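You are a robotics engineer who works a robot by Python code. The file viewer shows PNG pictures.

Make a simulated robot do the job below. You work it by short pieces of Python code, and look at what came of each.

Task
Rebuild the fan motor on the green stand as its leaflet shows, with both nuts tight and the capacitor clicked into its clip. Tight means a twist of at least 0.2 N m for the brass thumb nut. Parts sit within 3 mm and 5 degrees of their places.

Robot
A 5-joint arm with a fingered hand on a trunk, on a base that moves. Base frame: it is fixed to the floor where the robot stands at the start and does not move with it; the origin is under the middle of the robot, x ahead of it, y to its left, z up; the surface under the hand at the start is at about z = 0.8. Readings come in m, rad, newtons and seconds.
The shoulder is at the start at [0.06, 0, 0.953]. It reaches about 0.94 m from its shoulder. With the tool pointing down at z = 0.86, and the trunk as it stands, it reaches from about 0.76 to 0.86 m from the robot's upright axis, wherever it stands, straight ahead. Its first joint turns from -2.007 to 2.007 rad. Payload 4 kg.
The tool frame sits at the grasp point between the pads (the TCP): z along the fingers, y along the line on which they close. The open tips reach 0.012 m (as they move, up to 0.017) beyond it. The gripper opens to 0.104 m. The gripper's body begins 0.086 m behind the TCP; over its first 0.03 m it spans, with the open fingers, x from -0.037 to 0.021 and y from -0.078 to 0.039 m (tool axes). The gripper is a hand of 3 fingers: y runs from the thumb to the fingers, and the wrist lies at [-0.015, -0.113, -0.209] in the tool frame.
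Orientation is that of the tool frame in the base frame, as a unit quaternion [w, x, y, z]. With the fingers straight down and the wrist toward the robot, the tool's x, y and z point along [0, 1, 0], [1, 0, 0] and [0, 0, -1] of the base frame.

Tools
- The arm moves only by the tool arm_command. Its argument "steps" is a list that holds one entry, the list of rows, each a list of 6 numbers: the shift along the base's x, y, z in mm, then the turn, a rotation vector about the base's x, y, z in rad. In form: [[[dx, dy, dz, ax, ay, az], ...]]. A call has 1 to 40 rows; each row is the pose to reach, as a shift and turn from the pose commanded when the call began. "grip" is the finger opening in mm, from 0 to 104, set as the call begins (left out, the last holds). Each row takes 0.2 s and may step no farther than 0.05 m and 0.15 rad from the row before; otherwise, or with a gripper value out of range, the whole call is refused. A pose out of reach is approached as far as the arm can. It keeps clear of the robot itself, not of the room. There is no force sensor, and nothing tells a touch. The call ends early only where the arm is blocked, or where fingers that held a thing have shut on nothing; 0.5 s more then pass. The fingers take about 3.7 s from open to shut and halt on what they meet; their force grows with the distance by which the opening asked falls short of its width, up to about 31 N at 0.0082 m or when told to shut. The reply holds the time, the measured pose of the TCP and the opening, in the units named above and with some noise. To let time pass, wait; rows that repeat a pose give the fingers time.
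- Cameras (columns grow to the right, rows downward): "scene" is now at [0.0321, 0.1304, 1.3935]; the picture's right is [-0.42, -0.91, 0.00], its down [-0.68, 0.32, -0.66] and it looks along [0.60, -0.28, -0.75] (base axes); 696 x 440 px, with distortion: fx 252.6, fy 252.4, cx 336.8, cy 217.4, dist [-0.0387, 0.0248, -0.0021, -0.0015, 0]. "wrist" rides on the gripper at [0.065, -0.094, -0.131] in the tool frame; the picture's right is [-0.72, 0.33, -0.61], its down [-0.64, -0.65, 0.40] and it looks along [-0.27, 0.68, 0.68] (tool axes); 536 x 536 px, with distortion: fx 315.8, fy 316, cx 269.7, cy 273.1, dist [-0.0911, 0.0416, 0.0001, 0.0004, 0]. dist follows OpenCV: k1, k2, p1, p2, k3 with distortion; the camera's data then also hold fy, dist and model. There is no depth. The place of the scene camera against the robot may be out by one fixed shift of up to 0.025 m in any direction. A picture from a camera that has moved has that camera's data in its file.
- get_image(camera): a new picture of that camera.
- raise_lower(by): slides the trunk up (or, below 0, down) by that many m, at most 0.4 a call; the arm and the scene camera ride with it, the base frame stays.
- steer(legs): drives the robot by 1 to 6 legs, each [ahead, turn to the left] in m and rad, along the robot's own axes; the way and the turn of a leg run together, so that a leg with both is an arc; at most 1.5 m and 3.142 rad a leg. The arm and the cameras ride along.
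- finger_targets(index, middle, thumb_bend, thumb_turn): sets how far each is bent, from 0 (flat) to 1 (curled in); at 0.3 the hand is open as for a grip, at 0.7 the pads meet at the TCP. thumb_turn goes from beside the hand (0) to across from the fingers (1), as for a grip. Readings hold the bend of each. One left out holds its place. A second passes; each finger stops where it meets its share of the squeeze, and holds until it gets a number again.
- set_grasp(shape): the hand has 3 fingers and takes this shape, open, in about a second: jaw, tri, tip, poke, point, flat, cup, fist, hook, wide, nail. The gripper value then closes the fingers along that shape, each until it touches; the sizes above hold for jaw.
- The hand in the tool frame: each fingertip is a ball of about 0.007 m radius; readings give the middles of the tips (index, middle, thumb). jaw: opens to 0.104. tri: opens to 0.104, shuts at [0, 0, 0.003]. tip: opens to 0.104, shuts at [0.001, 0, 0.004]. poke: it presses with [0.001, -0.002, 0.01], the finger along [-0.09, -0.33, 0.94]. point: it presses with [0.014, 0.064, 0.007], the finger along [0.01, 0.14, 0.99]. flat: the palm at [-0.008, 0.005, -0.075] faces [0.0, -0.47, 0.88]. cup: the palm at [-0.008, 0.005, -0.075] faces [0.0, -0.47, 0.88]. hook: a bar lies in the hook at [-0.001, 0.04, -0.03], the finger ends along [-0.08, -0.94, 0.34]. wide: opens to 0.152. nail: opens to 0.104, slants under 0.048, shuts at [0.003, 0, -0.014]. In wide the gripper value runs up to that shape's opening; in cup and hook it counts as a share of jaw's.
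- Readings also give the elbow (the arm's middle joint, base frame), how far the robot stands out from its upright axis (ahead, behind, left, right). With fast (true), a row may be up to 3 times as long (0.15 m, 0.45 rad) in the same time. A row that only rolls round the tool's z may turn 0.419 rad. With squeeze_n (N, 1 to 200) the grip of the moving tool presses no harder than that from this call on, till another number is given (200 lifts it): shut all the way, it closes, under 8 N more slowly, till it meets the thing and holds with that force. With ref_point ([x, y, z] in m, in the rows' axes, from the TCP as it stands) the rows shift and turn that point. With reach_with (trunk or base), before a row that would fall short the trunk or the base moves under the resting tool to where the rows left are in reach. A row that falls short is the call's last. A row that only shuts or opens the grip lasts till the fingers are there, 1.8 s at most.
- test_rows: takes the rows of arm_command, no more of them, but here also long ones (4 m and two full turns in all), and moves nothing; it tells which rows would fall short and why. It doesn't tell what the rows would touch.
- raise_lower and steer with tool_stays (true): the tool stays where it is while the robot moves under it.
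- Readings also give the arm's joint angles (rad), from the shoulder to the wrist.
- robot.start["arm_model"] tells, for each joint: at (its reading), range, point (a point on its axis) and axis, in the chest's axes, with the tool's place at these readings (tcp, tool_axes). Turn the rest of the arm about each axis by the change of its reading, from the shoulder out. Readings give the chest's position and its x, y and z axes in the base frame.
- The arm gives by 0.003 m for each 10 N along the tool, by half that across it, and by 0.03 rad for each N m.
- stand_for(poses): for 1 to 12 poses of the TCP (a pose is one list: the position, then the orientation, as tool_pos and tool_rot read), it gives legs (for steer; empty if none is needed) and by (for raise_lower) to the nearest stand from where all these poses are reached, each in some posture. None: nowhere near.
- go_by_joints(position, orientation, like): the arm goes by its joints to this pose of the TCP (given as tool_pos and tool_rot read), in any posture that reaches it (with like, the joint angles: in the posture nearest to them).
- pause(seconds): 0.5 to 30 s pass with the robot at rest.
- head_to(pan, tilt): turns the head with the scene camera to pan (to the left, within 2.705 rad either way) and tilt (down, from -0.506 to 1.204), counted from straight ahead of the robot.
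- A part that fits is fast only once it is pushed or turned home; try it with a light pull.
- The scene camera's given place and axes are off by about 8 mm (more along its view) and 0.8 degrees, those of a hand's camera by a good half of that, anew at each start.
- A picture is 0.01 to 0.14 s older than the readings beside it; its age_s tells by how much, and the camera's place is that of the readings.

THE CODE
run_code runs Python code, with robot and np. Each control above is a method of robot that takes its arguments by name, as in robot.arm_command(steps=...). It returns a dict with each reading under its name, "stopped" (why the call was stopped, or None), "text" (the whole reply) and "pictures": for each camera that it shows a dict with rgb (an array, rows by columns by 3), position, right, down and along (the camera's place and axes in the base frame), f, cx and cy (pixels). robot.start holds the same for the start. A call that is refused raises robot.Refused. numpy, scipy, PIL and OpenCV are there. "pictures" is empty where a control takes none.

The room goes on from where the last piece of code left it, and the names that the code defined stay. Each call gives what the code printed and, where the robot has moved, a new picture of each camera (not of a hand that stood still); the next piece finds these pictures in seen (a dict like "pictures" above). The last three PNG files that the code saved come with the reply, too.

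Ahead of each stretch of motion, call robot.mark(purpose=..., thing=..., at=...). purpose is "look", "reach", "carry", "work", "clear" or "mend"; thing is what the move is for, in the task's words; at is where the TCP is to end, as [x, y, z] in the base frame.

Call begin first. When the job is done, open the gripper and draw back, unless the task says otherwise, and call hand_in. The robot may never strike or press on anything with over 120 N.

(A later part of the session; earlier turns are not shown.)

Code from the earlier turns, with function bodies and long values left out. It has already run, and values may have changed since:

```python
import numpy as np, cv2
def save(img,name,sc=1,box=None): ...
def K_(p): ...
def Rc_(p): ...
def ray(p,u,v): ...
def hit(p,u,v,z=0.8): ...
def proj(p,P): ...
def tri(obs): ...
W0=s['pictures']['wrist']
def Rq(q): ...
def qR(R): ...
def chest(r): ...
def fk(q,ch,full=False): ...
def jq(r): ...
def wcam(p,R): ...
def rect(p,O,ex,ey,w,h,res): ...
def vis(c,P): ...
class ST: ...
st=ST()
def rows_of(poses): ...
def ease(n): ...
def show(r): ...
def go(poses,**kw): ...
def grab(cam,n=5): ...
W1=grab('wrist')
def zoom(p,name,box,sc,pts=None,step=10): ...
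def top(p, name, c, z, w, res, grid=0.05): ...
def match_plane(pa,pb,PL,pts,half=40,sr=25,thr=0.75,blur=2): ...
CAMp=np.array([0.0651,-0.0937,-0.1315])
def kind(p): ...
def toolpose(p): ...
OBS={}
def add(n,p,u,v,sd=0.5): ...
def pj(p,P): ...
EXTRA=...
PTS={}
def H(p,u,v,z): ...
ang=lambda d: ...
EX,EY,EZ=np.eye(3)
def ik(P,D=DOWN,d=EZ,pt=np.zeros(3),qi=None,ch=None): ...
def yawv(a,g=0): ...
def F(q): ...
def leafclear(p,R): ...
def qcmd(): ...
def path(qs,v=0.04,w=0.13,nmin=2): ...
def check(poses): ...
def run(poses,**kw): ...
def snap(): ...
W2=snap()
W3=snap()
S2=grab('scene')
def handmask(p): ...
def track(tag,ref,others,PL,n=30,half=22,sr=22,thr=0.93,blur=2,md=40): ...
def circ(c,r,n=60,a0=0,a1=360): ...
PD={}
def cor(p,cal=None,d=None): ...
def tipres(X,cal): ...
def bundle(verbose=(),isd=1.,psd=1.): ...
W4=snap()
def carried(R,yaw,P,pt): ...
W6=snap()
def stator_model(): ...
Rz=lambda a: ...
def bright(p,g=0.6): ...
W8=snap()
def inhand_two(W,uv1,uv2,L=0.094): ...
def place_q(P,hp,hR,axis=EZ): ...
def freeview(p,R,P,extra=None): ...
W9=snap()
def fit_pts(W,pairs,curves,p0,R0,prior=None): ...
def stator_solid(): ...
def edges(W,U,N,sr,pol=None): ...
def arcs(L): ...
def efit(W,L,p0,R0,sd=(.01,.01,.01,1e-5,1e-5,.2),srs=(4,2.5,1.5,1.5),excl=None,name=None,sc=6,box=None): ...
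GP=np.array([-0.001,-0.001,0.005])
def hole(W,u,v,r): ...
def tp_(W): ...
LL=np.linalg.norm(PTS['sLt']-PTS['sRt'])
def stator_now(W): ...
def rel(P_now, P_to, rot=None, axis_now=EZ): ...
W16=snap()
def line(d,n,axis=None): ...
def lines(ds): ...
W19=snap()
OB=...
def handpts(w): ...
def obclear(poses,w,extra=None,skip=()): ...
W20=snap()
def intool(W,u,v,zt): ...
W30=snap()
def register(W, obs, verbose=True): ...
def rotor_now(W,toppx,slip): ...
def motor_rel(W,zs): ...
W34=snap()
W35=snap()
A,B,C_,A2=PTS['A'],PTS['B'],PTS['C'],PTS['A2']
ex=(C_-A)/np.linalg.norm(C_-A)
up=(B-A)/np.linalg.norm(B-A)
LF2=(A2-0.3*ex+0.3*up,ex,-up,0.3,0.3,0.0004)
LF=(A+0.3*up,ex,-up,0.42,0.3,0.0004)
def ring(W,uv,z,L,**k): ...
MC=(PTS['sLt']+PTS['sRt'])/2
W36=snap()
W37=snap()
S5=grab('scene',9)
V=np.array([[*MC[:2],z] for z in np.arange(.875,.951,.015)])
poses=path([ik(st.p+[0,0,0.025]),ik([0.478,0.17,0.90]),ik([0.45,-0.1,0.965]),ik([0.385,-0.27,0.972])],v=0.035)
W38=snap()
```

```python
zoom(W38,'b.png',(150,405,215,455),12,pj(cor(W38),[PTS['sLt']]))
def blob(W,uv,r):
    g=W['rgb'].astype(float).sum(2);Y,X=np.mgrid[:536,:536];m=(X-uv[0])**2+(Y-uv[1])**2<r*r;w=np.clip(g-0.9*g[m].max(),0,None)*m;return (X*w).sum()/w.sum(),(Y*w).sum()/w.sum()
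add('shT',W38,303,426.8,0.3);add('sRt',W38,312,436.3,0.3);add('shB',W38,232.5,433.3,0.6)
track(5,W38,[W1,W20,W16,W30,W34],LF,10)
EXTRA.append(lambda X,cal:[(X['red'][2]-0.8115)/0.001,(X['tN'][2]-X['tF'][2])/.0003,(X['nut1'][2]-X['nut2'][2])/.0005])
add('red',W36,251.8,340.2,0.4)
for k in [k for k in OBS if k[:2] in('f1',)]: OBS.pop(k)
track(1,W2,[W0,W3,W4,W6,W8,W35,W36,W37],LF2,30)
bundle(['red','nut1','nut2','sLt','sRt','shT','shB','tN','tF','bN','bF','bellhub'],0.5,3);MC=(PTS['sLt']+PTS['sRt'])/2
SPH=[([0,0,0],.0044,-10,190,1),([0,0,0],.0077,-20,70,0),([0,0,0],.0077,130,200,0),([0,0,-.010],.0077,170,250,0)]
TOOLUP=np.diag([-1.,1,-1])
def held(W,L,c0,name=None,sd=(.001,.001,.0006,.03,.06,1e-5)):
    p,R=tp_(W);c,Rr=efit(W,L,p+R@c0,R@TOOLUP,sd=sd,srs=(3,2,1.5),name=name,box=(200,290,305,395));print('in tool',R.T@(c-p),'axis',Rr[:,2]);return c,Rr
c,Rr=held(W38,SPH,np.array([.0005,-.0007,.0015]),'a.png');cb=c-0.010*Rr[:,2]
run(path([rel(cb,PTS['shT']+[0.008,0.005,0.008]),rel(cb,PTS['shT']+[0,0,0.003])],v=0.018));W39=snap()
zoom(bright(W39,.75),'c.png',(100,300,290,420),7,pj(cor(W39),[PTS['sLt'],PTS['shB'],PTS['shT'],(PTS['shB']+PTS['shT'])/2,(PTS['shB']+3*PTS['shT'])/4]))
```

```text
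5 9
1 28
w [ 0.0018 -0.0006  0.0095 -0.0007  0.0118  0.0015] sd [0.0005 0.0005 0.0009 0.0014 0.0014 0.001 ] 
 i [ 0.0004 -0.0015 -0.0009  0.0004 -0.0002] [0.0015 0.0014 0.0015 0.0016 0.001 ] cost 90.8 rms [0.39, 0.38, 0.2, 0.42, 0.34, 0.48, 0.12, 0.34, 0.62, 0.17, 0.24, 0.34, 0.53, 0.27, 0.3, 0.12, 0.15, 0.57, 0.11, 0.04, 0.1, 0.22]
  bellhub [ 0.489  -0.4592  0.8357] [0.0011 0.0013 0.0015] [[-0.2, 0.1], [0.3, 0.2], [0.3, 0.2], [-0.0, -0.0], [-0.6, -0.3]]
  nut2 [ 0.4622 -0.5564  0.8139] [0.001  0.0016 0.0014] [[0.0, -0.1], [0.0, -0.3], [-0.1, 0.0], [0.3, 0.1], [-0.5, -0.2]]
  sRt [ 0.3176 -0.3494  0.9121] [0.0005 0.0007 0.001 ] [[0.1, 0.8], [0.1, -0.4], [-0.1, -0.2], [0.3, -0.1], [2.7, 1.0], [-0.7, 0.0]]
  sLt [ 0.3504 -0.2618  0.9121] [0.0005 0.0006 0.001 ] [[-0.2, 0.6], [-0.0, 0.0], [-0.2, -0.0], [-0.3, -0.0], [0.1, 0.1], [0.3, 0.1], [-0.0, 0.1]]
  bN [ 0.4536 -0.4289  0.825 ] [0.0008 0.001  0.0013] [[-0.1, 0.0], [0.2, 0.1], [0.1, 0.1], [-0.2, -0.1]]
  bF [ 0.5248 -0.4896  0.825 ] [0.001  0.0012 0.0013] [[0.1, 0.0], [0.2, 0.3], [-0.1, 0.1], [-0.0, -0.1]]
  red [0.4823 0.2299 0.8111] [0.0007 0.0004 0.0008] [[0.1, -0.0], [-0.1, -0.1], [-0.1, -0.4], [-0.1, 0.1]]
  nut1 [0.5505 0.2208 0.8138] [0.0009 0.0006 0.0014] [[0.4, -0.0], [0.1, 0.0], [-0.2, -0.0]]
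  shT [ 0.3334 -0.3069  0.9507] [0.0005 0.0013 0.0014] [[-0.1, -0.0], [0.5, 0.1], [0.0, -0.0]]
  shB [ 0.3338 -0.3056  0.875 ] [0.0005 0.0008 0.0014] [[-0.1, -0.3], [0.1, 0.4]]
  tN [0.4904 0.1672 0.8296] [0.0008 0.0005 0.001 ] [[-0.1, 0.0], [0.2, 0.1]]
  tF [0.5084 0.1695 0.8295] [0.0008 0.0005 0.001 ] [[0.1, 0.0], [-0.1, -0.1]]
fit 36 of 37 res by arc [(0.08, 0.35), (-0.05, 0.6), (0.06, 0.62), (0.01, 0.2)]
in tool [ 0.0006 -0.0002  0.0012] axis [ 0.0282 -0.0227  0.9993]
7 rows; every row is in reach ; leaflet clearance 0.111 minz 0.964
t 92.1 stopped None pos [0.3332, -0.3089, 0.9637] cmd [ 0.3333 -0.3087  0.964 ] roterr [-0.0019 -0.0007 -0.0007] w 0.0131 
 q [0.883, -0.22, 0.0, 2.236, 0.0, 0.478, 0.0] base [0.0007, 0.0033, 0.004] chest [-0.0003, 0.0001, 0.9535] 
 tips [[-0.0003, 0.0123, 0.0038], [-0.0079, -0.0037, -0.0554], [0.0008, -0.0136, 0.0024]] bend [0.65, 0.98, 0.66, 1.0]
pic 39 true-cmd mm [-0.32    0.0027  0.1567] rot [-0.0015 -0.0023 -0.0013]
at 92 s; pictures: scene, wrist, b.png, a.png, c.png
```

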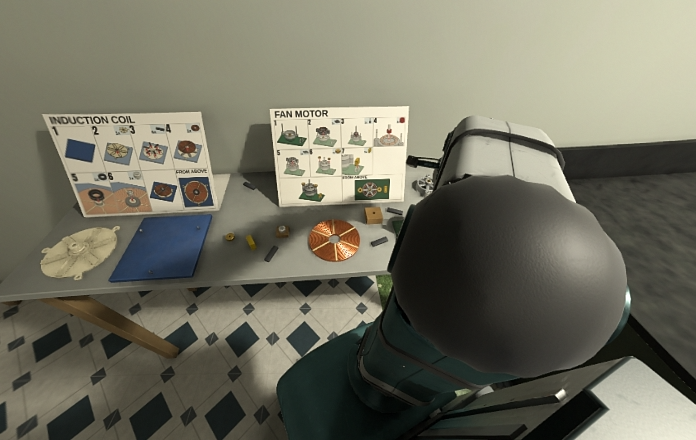

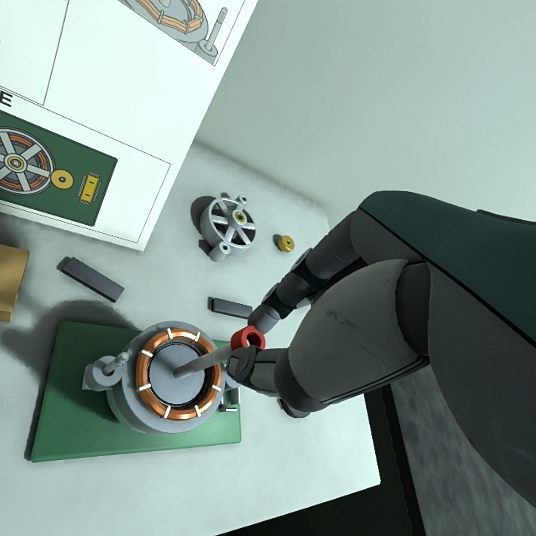

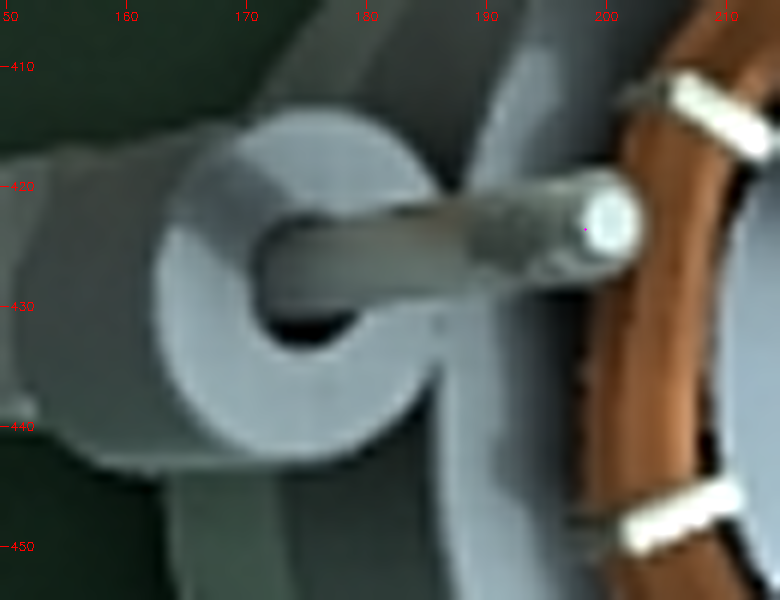

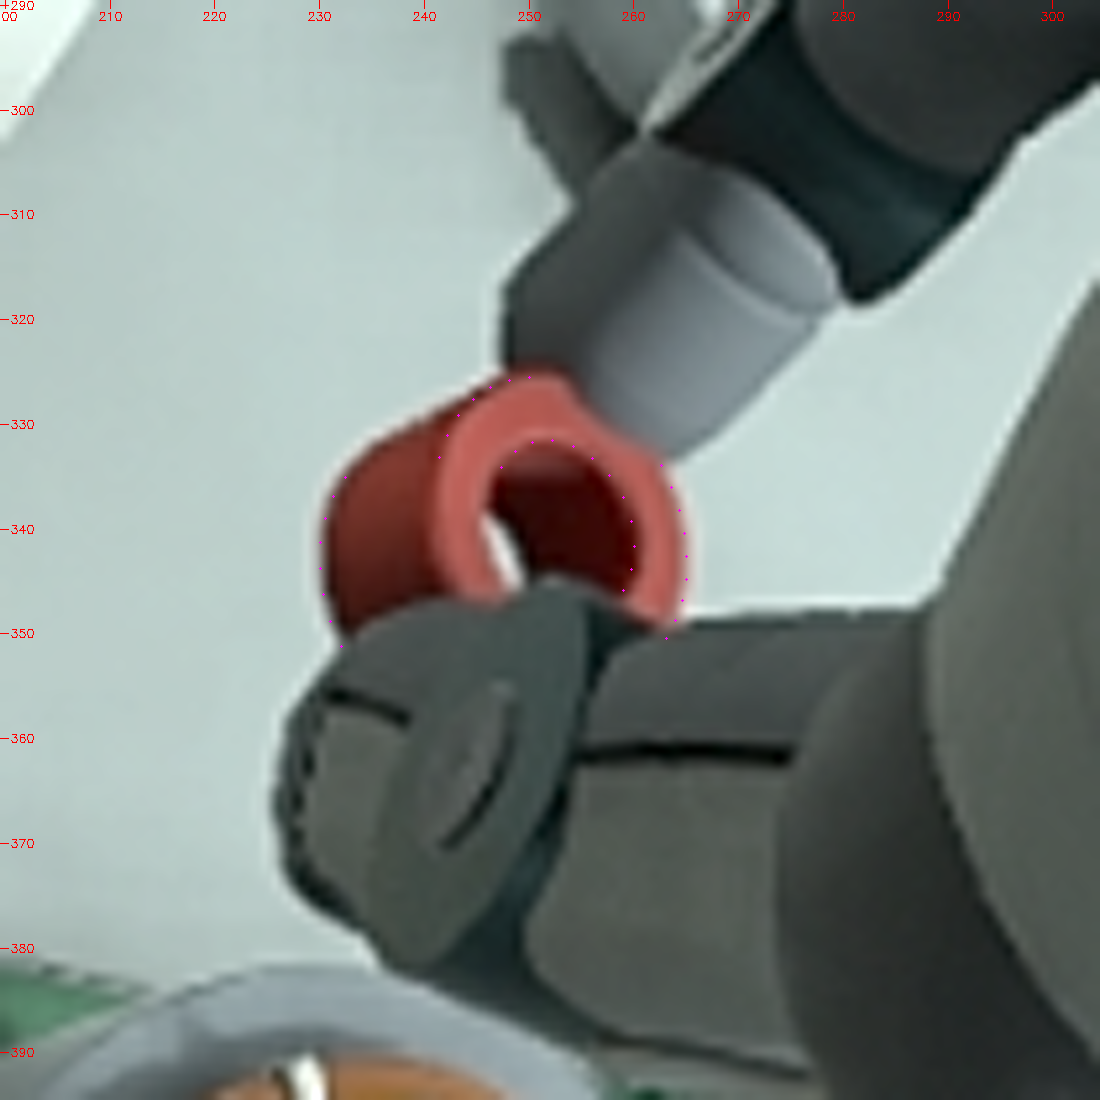

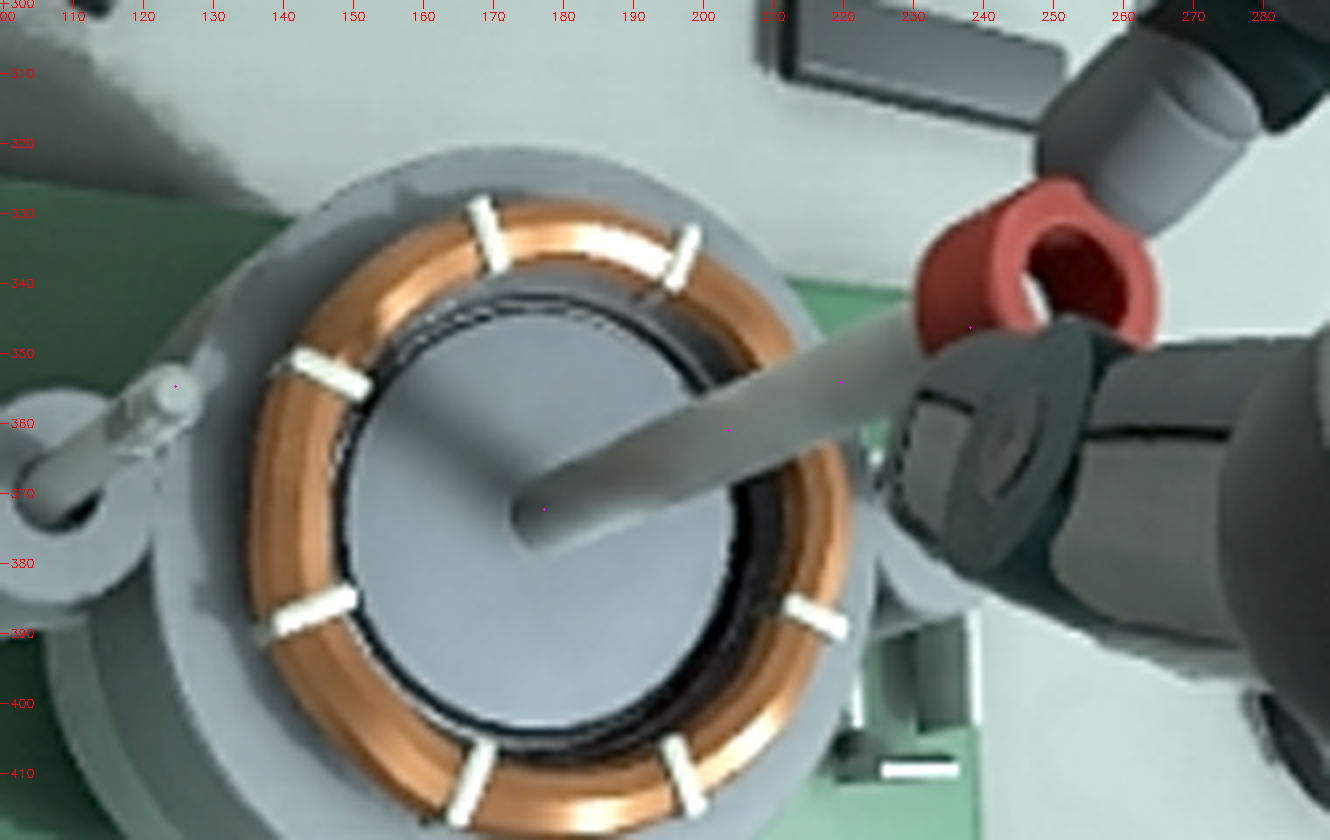

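```python
add('sLt',W38,200,422.6,0.3)
go(lines([[0,.5,-1.5],[0,.5,-3],[0,.5,-5],[0,.5,-7]]));W40=snap()
save(np.hstack([bright(W39,.75)['rgb'][300:390,190:290],bright(W40,.75)['rgb'][300:390,190:290]]),'a.png',7)
```

```text
t 93.3 stopped None pos [0.3336, -0.3075, 0.9573] cmd [ 0.3333 -0.3082  0.957 ] roterr [-0.0019 -0.0007 -0.0015] w 0.0125 
 q [0.883, -0.216, 0.0, 2.253, 0.0, 0.457, 0.0] base [0.0007, 0.0033, 0.004] chest [-0.0003, 0.0001, 0.9535] 
 tips [[-0.0003, 0.0123, 0.0038], [-0.0079, -0.0037, -0.0554], [0.0008, -0.0136, 0.0024]] bend [0.65, 0.98, 0.66, 1.0]
pic 40 true-cmd mm [-0.6544  0.1175  0.9754] rot [ 0.0002 -0.0033 -0.0026]
at 93 s; pictures: scene, wrist, a.png
```

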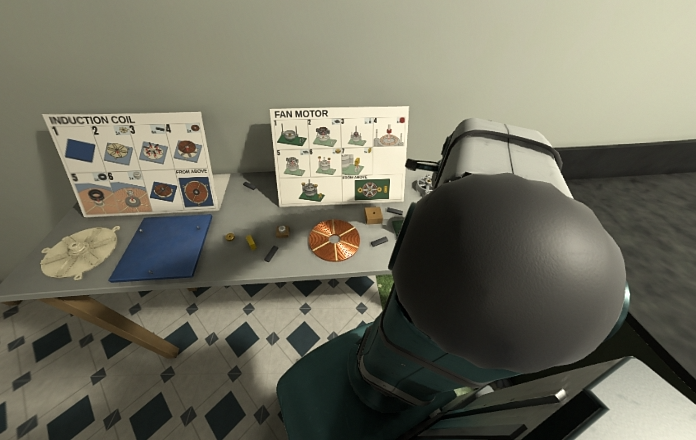

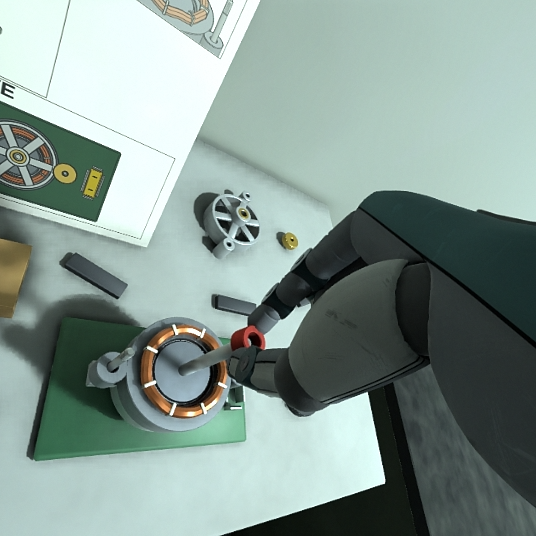

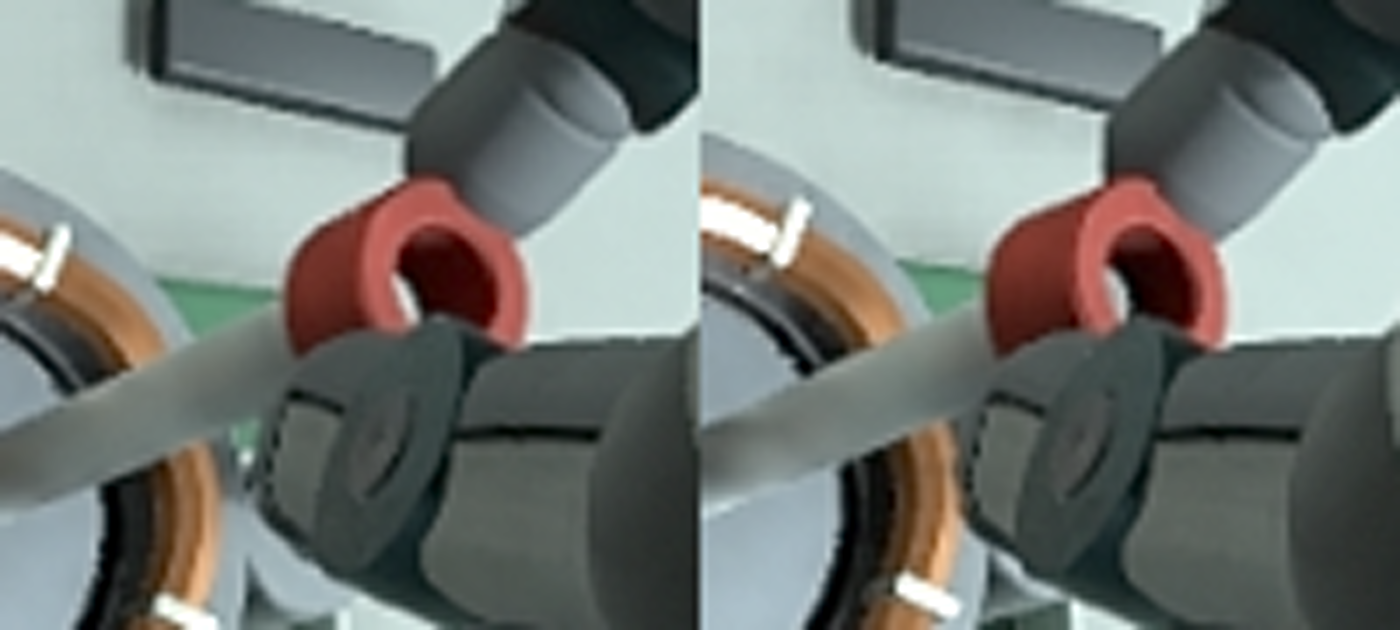

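```python
go(line([0,0.0003,-0.027],5))
robot.mark(purpose='clear',thing='red spacer',at=(st.p+[0,0,0.045]).tolist())
go([(st.p,st.R)],grip=34);W41=snap()
zoom(bright(W41,.75),'a.png',(110,290,320,450),6)
BELL=(PTS['bN']+PTS['bF'])/2;by0=ang(PTS['bF']-PTS['bN']);print(BELL,by0)
for psi_ in(-5,-10,-15,-20,-50,-70,-80,-90):
    q=ik([*BELL[:2],0.816],yawv(psi_),EY,GP);p,R=F(q);print(psi_,q,'tilt',np.degrees(np.arcsin(R[2,0])).round(1),'leaf',round(leafclear(p,R),3),carried(R,by0,[*MC[:2],0.97],GP))
```

```text
t 94.6 stopped None pos [0.3334, -0.3068, 0.9309] cmd [ 0.3333 -0.3079  0.93  ] roterr [-0.0019 -0.0007 -0.002 ] w 0.0125 
 q [0.881, -0.18, 0.0, 2.304, 0.0, 0.37, 0.002] base [0.0007, 0.0033, 0.004] chest [-0.0003, 0.0001, 0.9535] 
 tips [[-0.0003, 0.0123, 0.0038], [-0.0079, -0.0037, -0.0554], [0.0008, -0.0136, 0.0024]] bend [0.65, 0.98, 0.66, 1.0]
t 95.9 stopped None pos [0.3334, -0.3068, 0.931] cmd [ 0.3333 -0.3079  0.93  ] roterr [-0.0019 -0.0007 -0.002 ] w 0.035 
 q [0.881, -0.18, 0.0, 2.304, 0.0, 0.372, 0.002] base [0.0007, 0.0033, 0.004] chest [-0.0003, -0.0, 0.9535] 
 tips [[0.0014, 0.0236, 0.0036], [-0.009, -0.0033, -0.0477], [-0.0007, -0.0251, 0.0023]] bend [0.57, 0.94, 0.57, 1.0]
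pic 41 true-cmd mm [1.5666 1.4812 0.3082] rot [-0.0001 -0.0031 -0.0027]
[ 0.4892 -0.4593  0.825 ] -40.42767065171407
-5 [ 0.7825  0.5115  1.9012 -0.1717 -0.9306] tilt -38.9 leaf 0.017 (np.float64(-40.48707191525117), array([ 0.7835, -0.3583,  2.4343,  0.165 , -0.9306]))
-10 [ 0.7896  0.5193  1.8382 -0.0443 -0.8072] tilt -32.2 leaf 0.027 (np.float64(-40.702671098828056), array([ 0.7944, -0.3262,  2.3694,  0.27  , -0.8072]))
-15 [ 0.7966  0.5302  1.7871  0.0496 -0.6919] tilt -26.5 leaf 0.036 (np.float64(-40.916226275561414), array([ 0.8051, -0.2987,  2.3203,  0.3453, -0.6919]))
-20 [ 0.8035  0.5411  1.7463  0.1201 -0.5818] tilt -21.6 leaf 0.039 (np.float64(-41.128531923651074), array([ 0.8158, -0.2764,  2.283 ,  0.401 , -0.5818]))
-50 [0.8436 0.5668 1.6706 0.258  0.0365] tilt 1.3 leaf 0.038 (np.float64(-42.349373389963695), array([ 0.8772, -0.2341,  2.219 ,  0.5105,  0.0365]))
-70 [0.8662 0.5414 1.7551 0.1478 0.4511] tilt 16.3 leaf 0.036 (np.float64(-43.0388651831013), array([ 0.9118, -0.2802,  2.2942,  0.4303,  0.4511]))
-80 [0.8752 0.5227 1.8392 0.0126 0.6731] tilt 25.6 leaf 0.042 (np.float64(-43.31419539121513), array([ 0.9256, -0.3252,  2.3743,  0.3253,  0.6731]))
-90 [ 0.882   0.5159  1.957  -0.2256  0.9206] tilt 38.4 leaf 0.042 (np.float64(-43.521282852843804), array([ 0.9359, -0.3816,  2.5016,  0.1274,  0.9206]))
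at 96 s; pictures: scene, wrist, a.png
```

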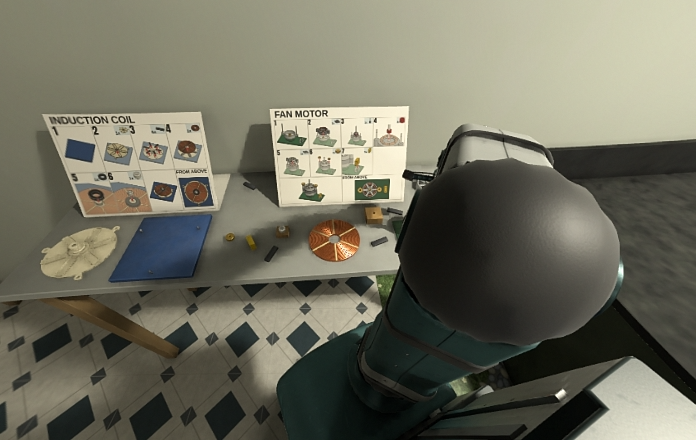

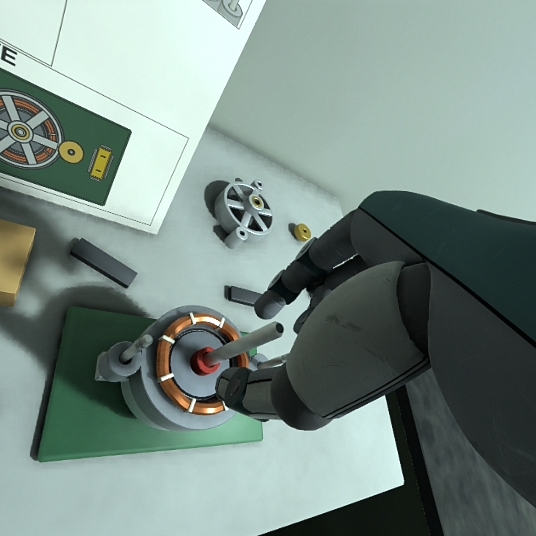

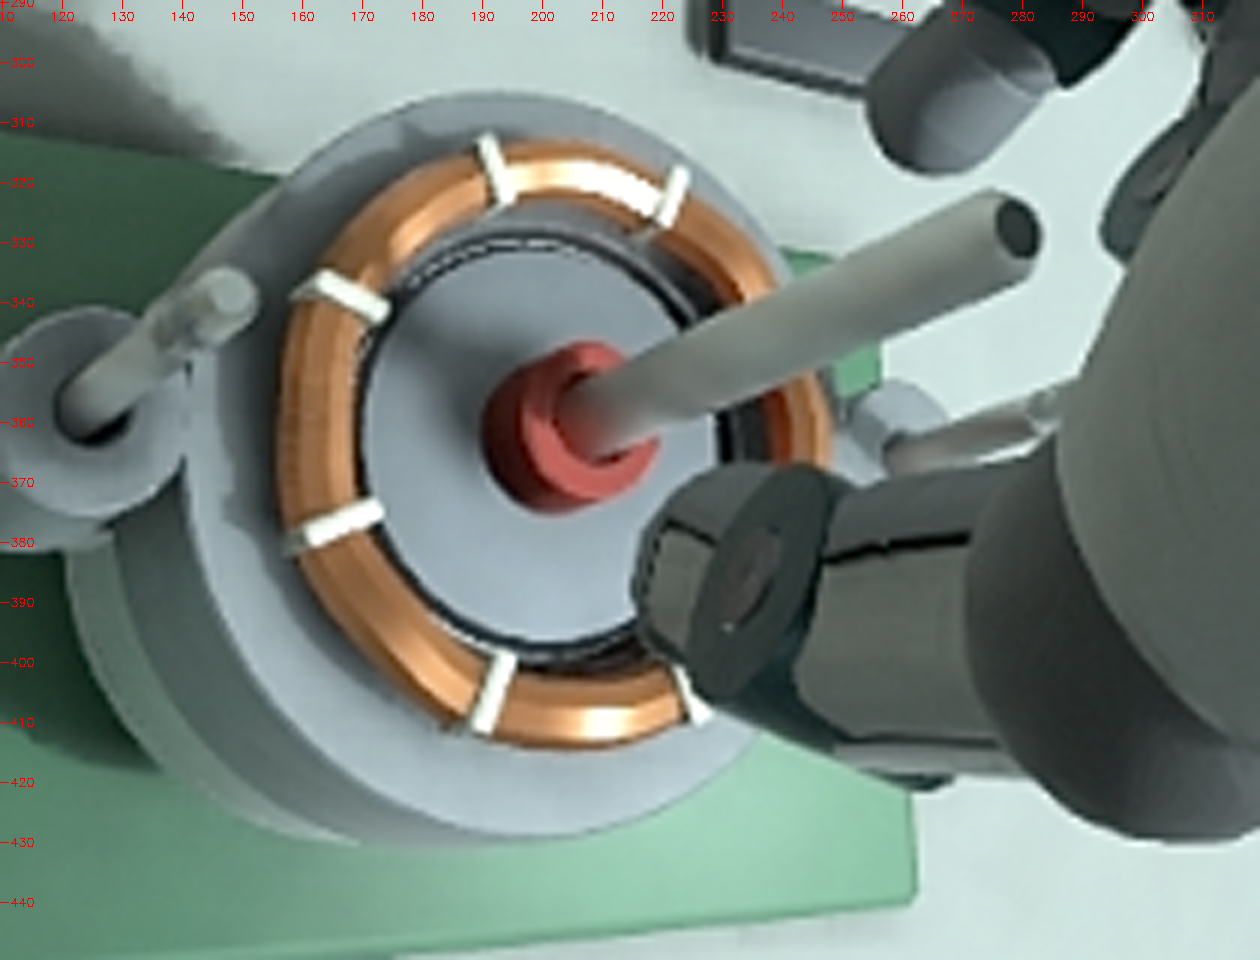

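```python
for W,n in((W9,'a.png'),(W19,'b.png'),(W41,'c.png')): top(cor(W),n,BELL[:2],0.825,0.13,0.00016,0.01)
```

```text
at 96 s; pictures: a.png, b.png, c.png
```

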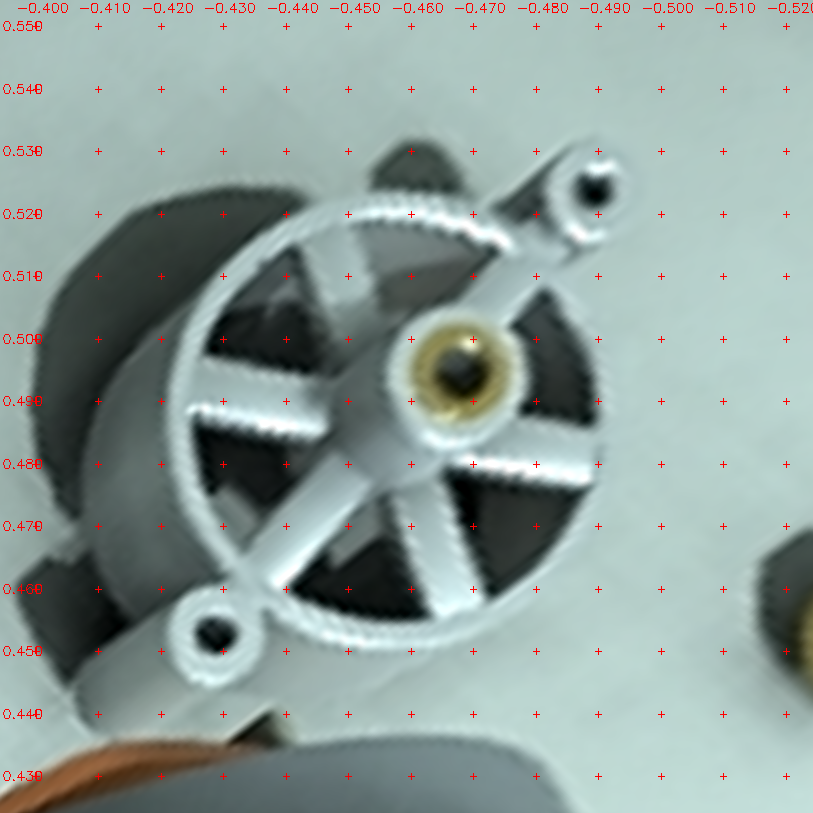

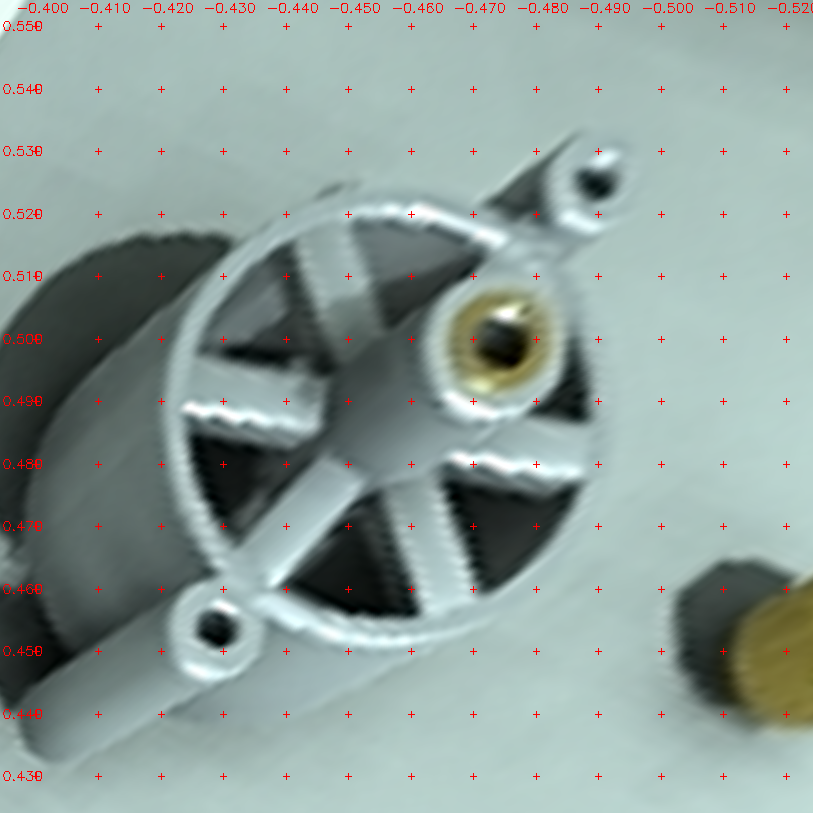

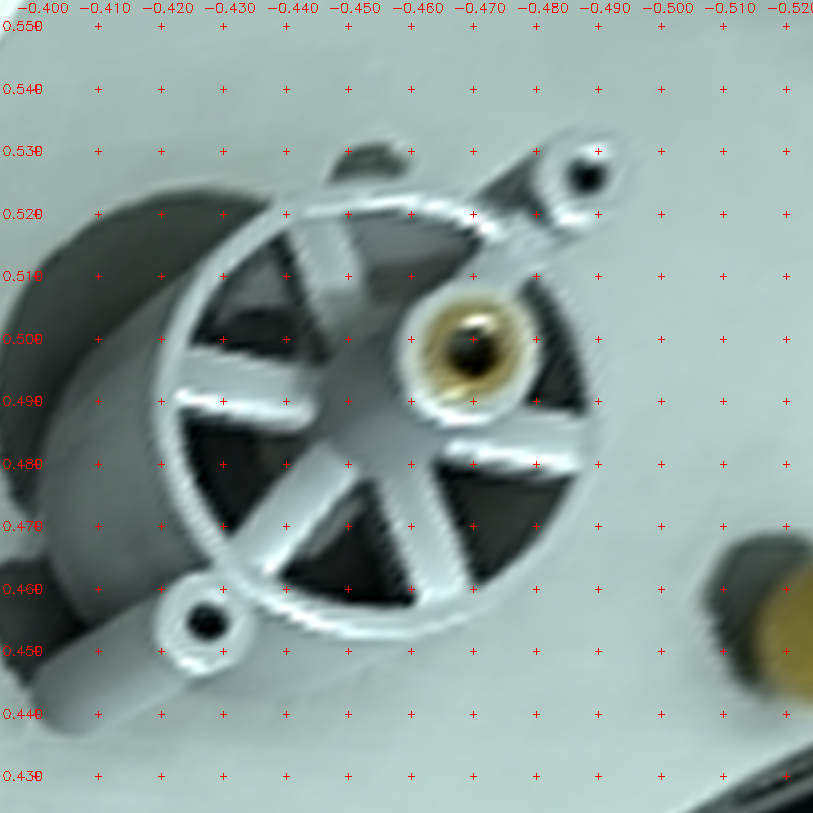

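```python
TG_=np.array([0.0005,-0.0005,0.0035]);OB['bell']=(*BELL[:2],.054,.825);OB['hub']=(*BELL[:2],.011,.836)
poses=path([ik(st.p+[0,0,0.04],qi=qcmd()),ik([0.39,-0.36,0.96],yawv(-38),EY),ik([BELL[0]-0.012,BELL[1]+0.005,0.868],yawv(by0+27),EY,TG_)],v=0.035);assert obclear(poses,34)>0.003
robot.mark(purpose='reach',thing='top bell',at=F(ik([*BELL[:2],0.825],yawv(by0+30),EY,TG_))[0].tolist())
run(poses,grip=31);W42=snap()
BEL=[([0,0,-.002],.036,20,160,0),([0,0,-.002],.036,200,340,0),([-LL/2,0,0],.0075,40,320,0),([-LL/2,0,0],.0032,0,360,1),([LL/2,0,0],.0032,0,360,1),([0,0,.0107],.0075,0,360,1),([0,0,.0107],.0043,0,360,1)]
THUMB1=[(214,385),(222,362),(250,358),(285,358),(295,320),(250,325),(255,295),(320,240),(536,200),(536,440),(300,435),(230,410)]
bp,bR=efit(W42,BEL,BELL,Rz(by0),sd=(.003,.003,.001,1e-5,1e-5,.02),excl=[THUMB1],name='a.png',box=(120,260,300,420));print(bp,ang(bR[:,0]))
```

```text
obstacle clearance (0.0086, 'shaft', 1)
12 rows; every row is in reach ; leaflet clearance 0.029 minz 0.8713
t 98.8 stopped None pos [0.4784, -0.4543, 0.8712] cmd [ 0.478  -0.4532  0.8713] roterr [ 0.0001 -0.0052 -0.0015] w 0.0327 
 q [0.805, 0.408, 0.0, 1.82, 0.0, 0.115, -0.742] base [0.0007, 0.0033, 0.004] chest [-0.0003, -0.0, 0.9535] 
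 tips [[0.0001, 0.0233, 0.0044], [-0.0085, -0.0041, -0.0462], [0.0, -0.023, 0.0025]] bend [0.57, 0.93, 0.58, 1.0]
pic 42 true-cmd mm [-1.2256 -0.4375  1.3589] rot [ 0.0004 -0.0028 -0.0018]
fit 216 of 269 res by arc [(-0.15, 0.7), (-0.34, 0.62), (0.66, 0.48), (0.16, 0.26), (0.66, 0.75), (-0.51, 0.88), (-0.18, 0.89)]
[ 0.4905 -0.4609  0.8225] -38.12525902123571
at 99 s; pictures: scene, wrist, a.png
```

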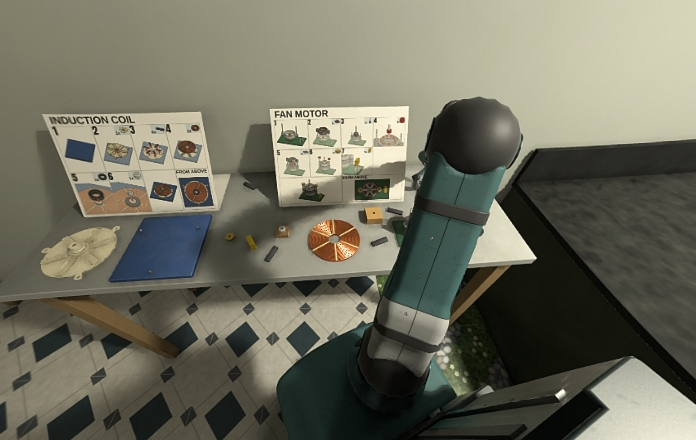

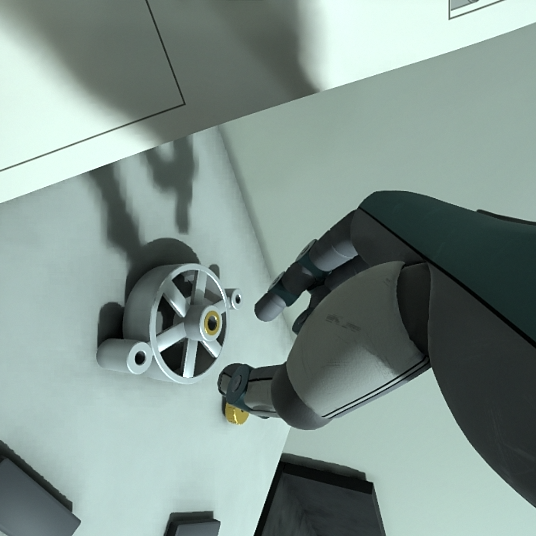

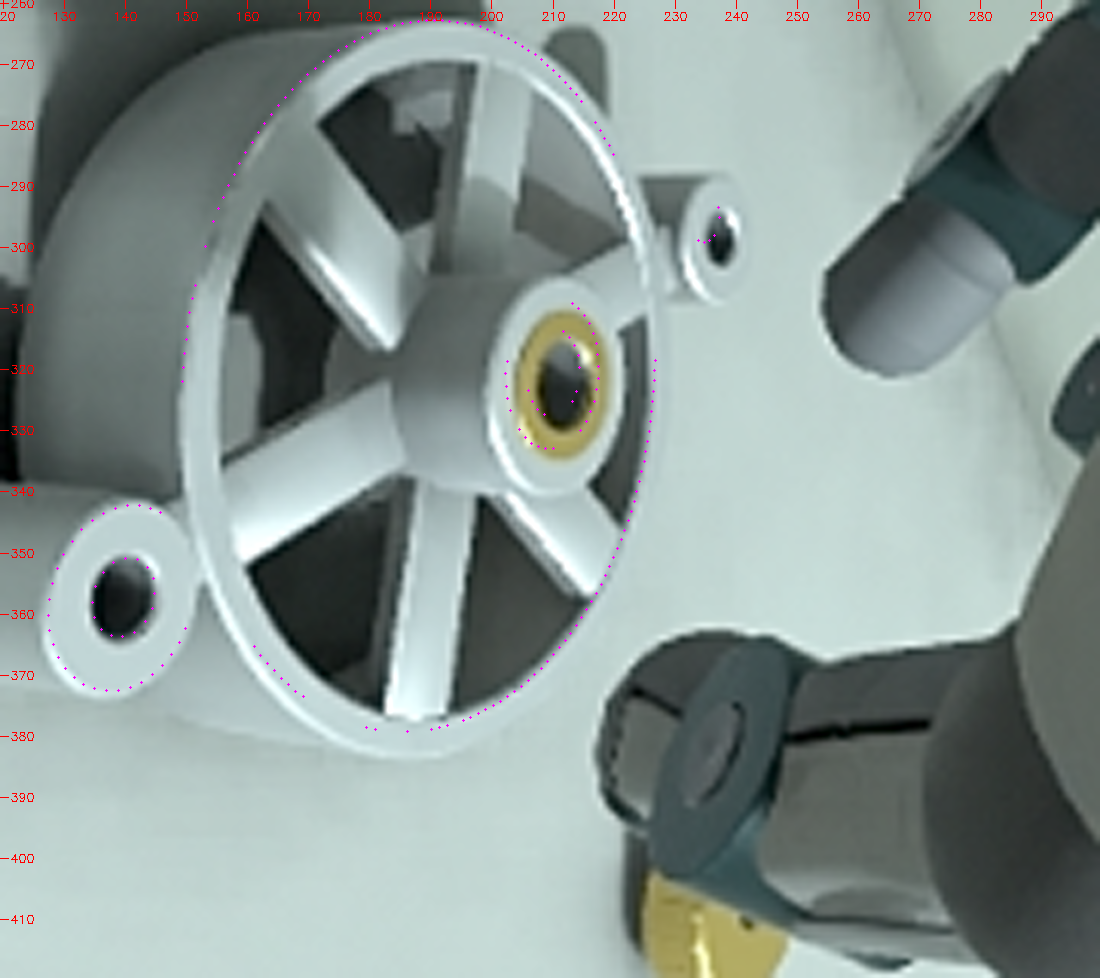

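```python
add('bN',W42,139.5,357.2,.4);add('bF',W42,237,298.3,.4);add('bellhub',W42,211.7,322.2,.4)
EXTRA.append(lambda X,cal:list((X['bellhub']-(X['bN']+X['bF'])/2)[:2]/.0002))
bundle(['bN','bF','bellhub','sLt','sRt','shT'],0.5,3);BELL=(PTS['bN']+PTS['bF'])/2;by0=ang(PTS['bF']-PTS['bN']);MC=(PTS['sLt']+PTS['sRt'])/2;print(BELL,by0,(tp_(W42)[0]-st.p)*1e3)
nl=np.cross(up,ex);nl*=np.sign(nl[2]);
for P,y in((st.p+st.R@TG_,by0+27),([*BELL[:2],.825],by0+30),([*BELL[:2],.825],by0),([*BELL[:2],.825],by0-40)):
    p,R=F(ik(P,yawv(y),EY,TG_));print('camera to leaflet plane',(p+R@CAMp-A)@nl,'along',(p+R@CAMp-A)@ex,leafclear(p,R))
for z in(-.001,-.002,-.003,-.004):
    X=np.array([H(W42,*uv,BELL[2]+z) for uv in[(192,262.5),(186,383.5),(148.5,330),(227,318),(160,285),(216,362)]]);print(z,np.linalg.norm((X-BELL)[:,:2],axis=1))
```

```text
w [ 0.0018 -0.0007  0.0095 -0.0007  0.0119  0.0016] sd [0.0005 0.0004 0.0009 0.0014 0.0014 0.0009] 
 i [ 0.0003 -0.0016 -0.001   0.0003 -0.0002] [0.0014 0.0014 0.0014 0.0016 0.001 ] cost 91.8 rms [0.39, 0.38, 0.2, 0.42, 0.34, 0.48, 0.12, 0.36, 0.62, 0.23, 0.17, 0.23, 0.34, 0.58, 0.27, 0.31, 0.12, 0.15, 0.59, 0.11, 0.04, 0.09, 0.22]
  bellhub [ 0.489  -0.4593  0.8359] [0.0007 0.001  0.0011] [[-0.2, 0.1], [0.3, 0.1], [0.2, 0.2], [-0.1, -0.0], [-0.7, -0.4], [-0.0, 0.1]]
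  sRt [ 0.3176 -0.3495  0.9121] [0.0004 0.0007 0.001 ] [[0.1, 0.8], [0.1, -0.4], [-0.1, -0.2], [0.3, -0.1], [2.5, 1.0], [-0.8, 0.0]]
  sLt [ 0.3504 -0.2619  0.9121] [0.0004 0.0006 0.001 ] [[-0.2, 0.6], [-0.0, 0.0], [-0.3, -0.0], [-0.2, 0.0], [0.1, 0.1], [0.2, 0.2], [-0.0, 0.1], [0.1, -0.0]]
  bN [ 0.4533 -0.429   0.8253] [0.0007 0.0009 0.0011] [[0.1, 0.0], [0.1, 0.2], [0.2, 0.1], [0.0, -0.2], [-0.1, -0.2]]
  bF [ 0.5246 -0.4896  0.8253] [0.0008 0.001  0.0011] [[0.1, -0.0], [0.2, 0.3], [-0.1, 0.1], [-0.0, -0.1], [0.0, -0.0]]
  shT [ 0.3334 -0.3071  0.9507] [0.0005 0.0012 0.0014] [[-0.0, -0.0], [0.5, 0.1], [-0.0, 0.0]]
[ 0.489  -0.4593  0.8253] -40.3783576754609 [-0.982  -0.1987  1.1987]
camera to leaflet plane 0.12263198615575753 along 0.4140940661254286 0.029239822384468764
camera to leaflet plane 0.0924788356180453 along 0.41609477113214055 0.027362495088651902
camera to leaflet plane 0.07034558933838136 along 0.41871350503254073 0.04786107789864069
camera to leaflet plane 0.06898667458971117 along 0.4430360899552232 0.04180959178195783
-0.001 [0.0367 0.0367 0.038  0.0328 0.0374 0.0343]
-0.002 [0.0367 0.0368 0.0371 0.0343 0.0366 0.0353]
-0.003 [0.0368 0.037  0.0362 0.0357 0.0359 0.0364]
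-0.004 [0.0369 0.0371 0.0354 0.0372 0.0352 0.0375]
at 99 s; pictures: none, as the robot has not moved
```

```python
GB=np.array([BELL[0]+0.0005,BELL[1],0.8238])
run(path([ik(GB+[0,0,0.018],yawv(by0+30),EY,TG_),ik(GB,yawv(by0+30),EY,TG_)],v=0.014));W43=snap()
zoom(W43,'a.png',(150,260,330,420),6)
```

```text
7 rows; every row is in reach ; leaflet clearance 0.024 minz 0.827
t 100.7 stopped None pos [0.489, -0.4577, 0.8264] cmd [ 0.4902 -0.458   0.827 ] roterr [-0.0003 -0.0006 -0.0013] w 0.0328 
 q [0.794, 0.506, 0.0, 1.833, 0.0, -0.024, -0.803] base [0.0007, 0.0033, 0.004] chest [-0.0003, -0.0001, 0.9535] 
 tips [[0.0001, 0.0233, 0.0044], [-0.0085, -0.0041, -0.0462], [0.0, -0.023, 0.0025]] bend [0.57, 0.93, 0.58, 1.0]
pic 43 true-cmd mm [-0.4872  0.5281  0.76  ] rot [-0.0005 -0.0013 -0.0018]
at 101 s; pictures: scene, wrist, a.png
```

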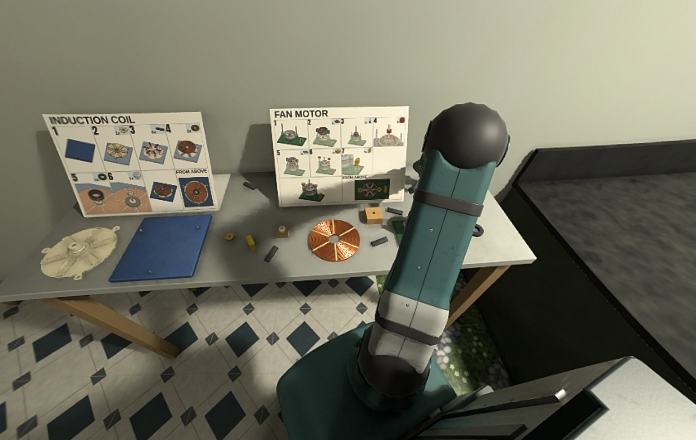

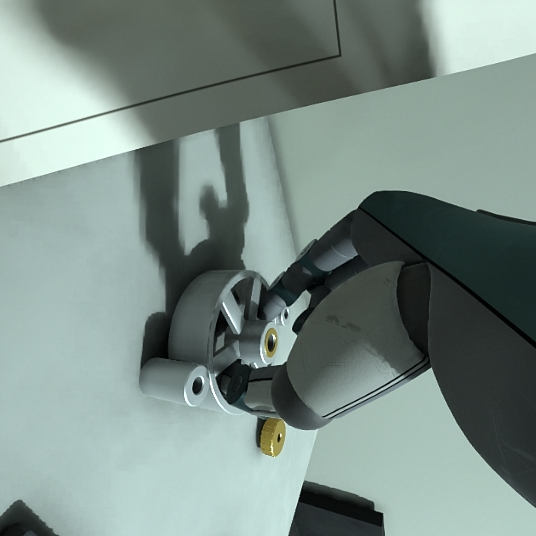

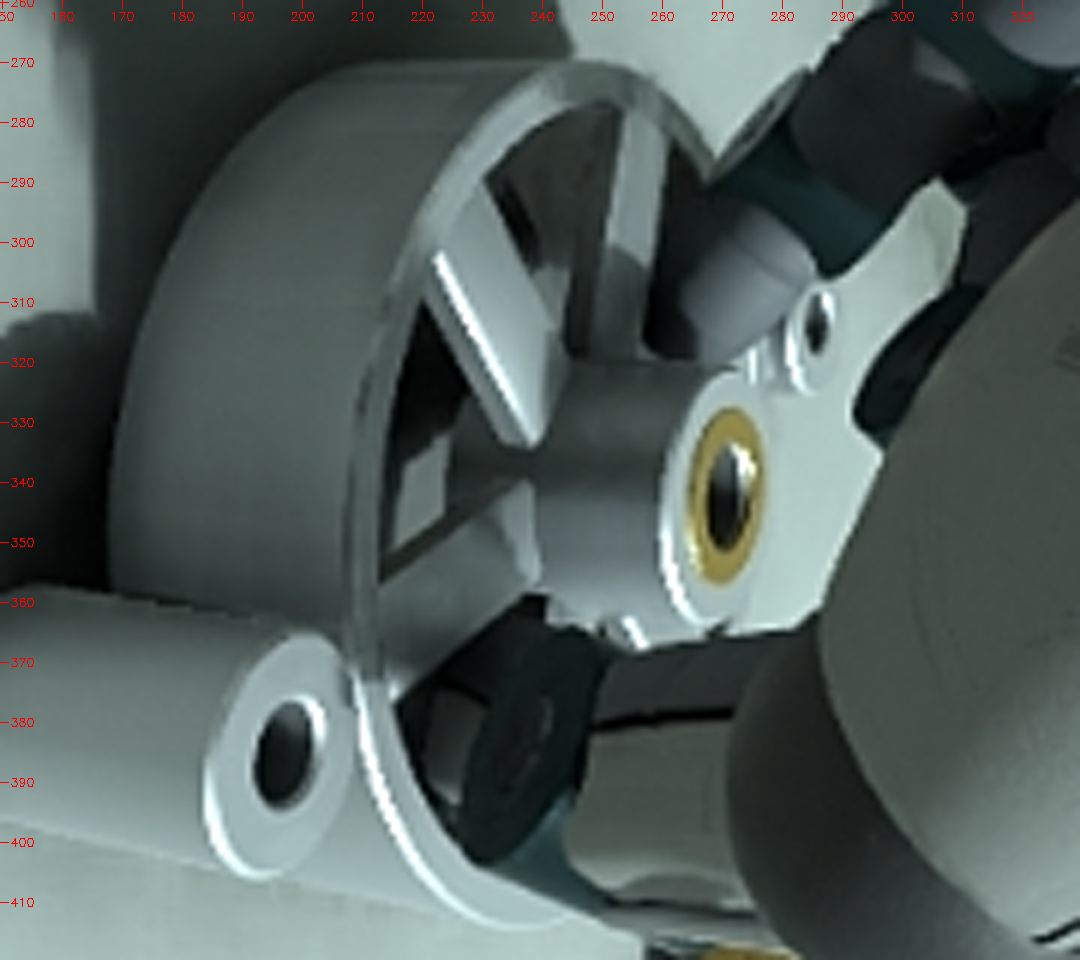

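```python
add('bN',W43,197.5,384.3,.5);add('bF',W43,286,313,.5);add('bellhub',W43,270.3,341.7,.5);add('nut2',W43,*hole(W43,279,438,5),.7)
poses=[F(ik(GB,yawv(by0+30-70*t),EY,TG_)) for t in ease(18)]
robot.mark(purpose='work',thing='top bell',at=poses[-1][0].tolist())
run(poses);W44=snap()
zoom(W44,'a.png',(140,260,330,430),6)
```

```text
18 rows; every row is in reach ; leaflet clearance 0.029 minz 0.8267
t 104.8 stopped None pos [0.4872, -0.4608, 0.8277] cmd [ 0.4876 -0.4601  0.8267] roterr [ 0.0049 -0.0006 -0.0024] w 0.032 
 q [0.876, 0.508, 0.0, 1.843, 0.0, 0.024, 0.682] base [0.0007, 0.0033, 0.004] chest [-0.0003, -0.0, 0.9535] 
 tips [[0.0003, 0.0215, 0.0046], [-0.0085, -0.0041, -0.0462], [0.0, -0.023, 0.0025]] bend [0.58, 0.93, 0.58, 1.0]
pic 44 true-cmd mm [-0.9709 -0.1129 -0.1449] rot [ 0.0029  0.0015 -0.0027]
at 105 s; pictures: scene, wrist, a.png
```

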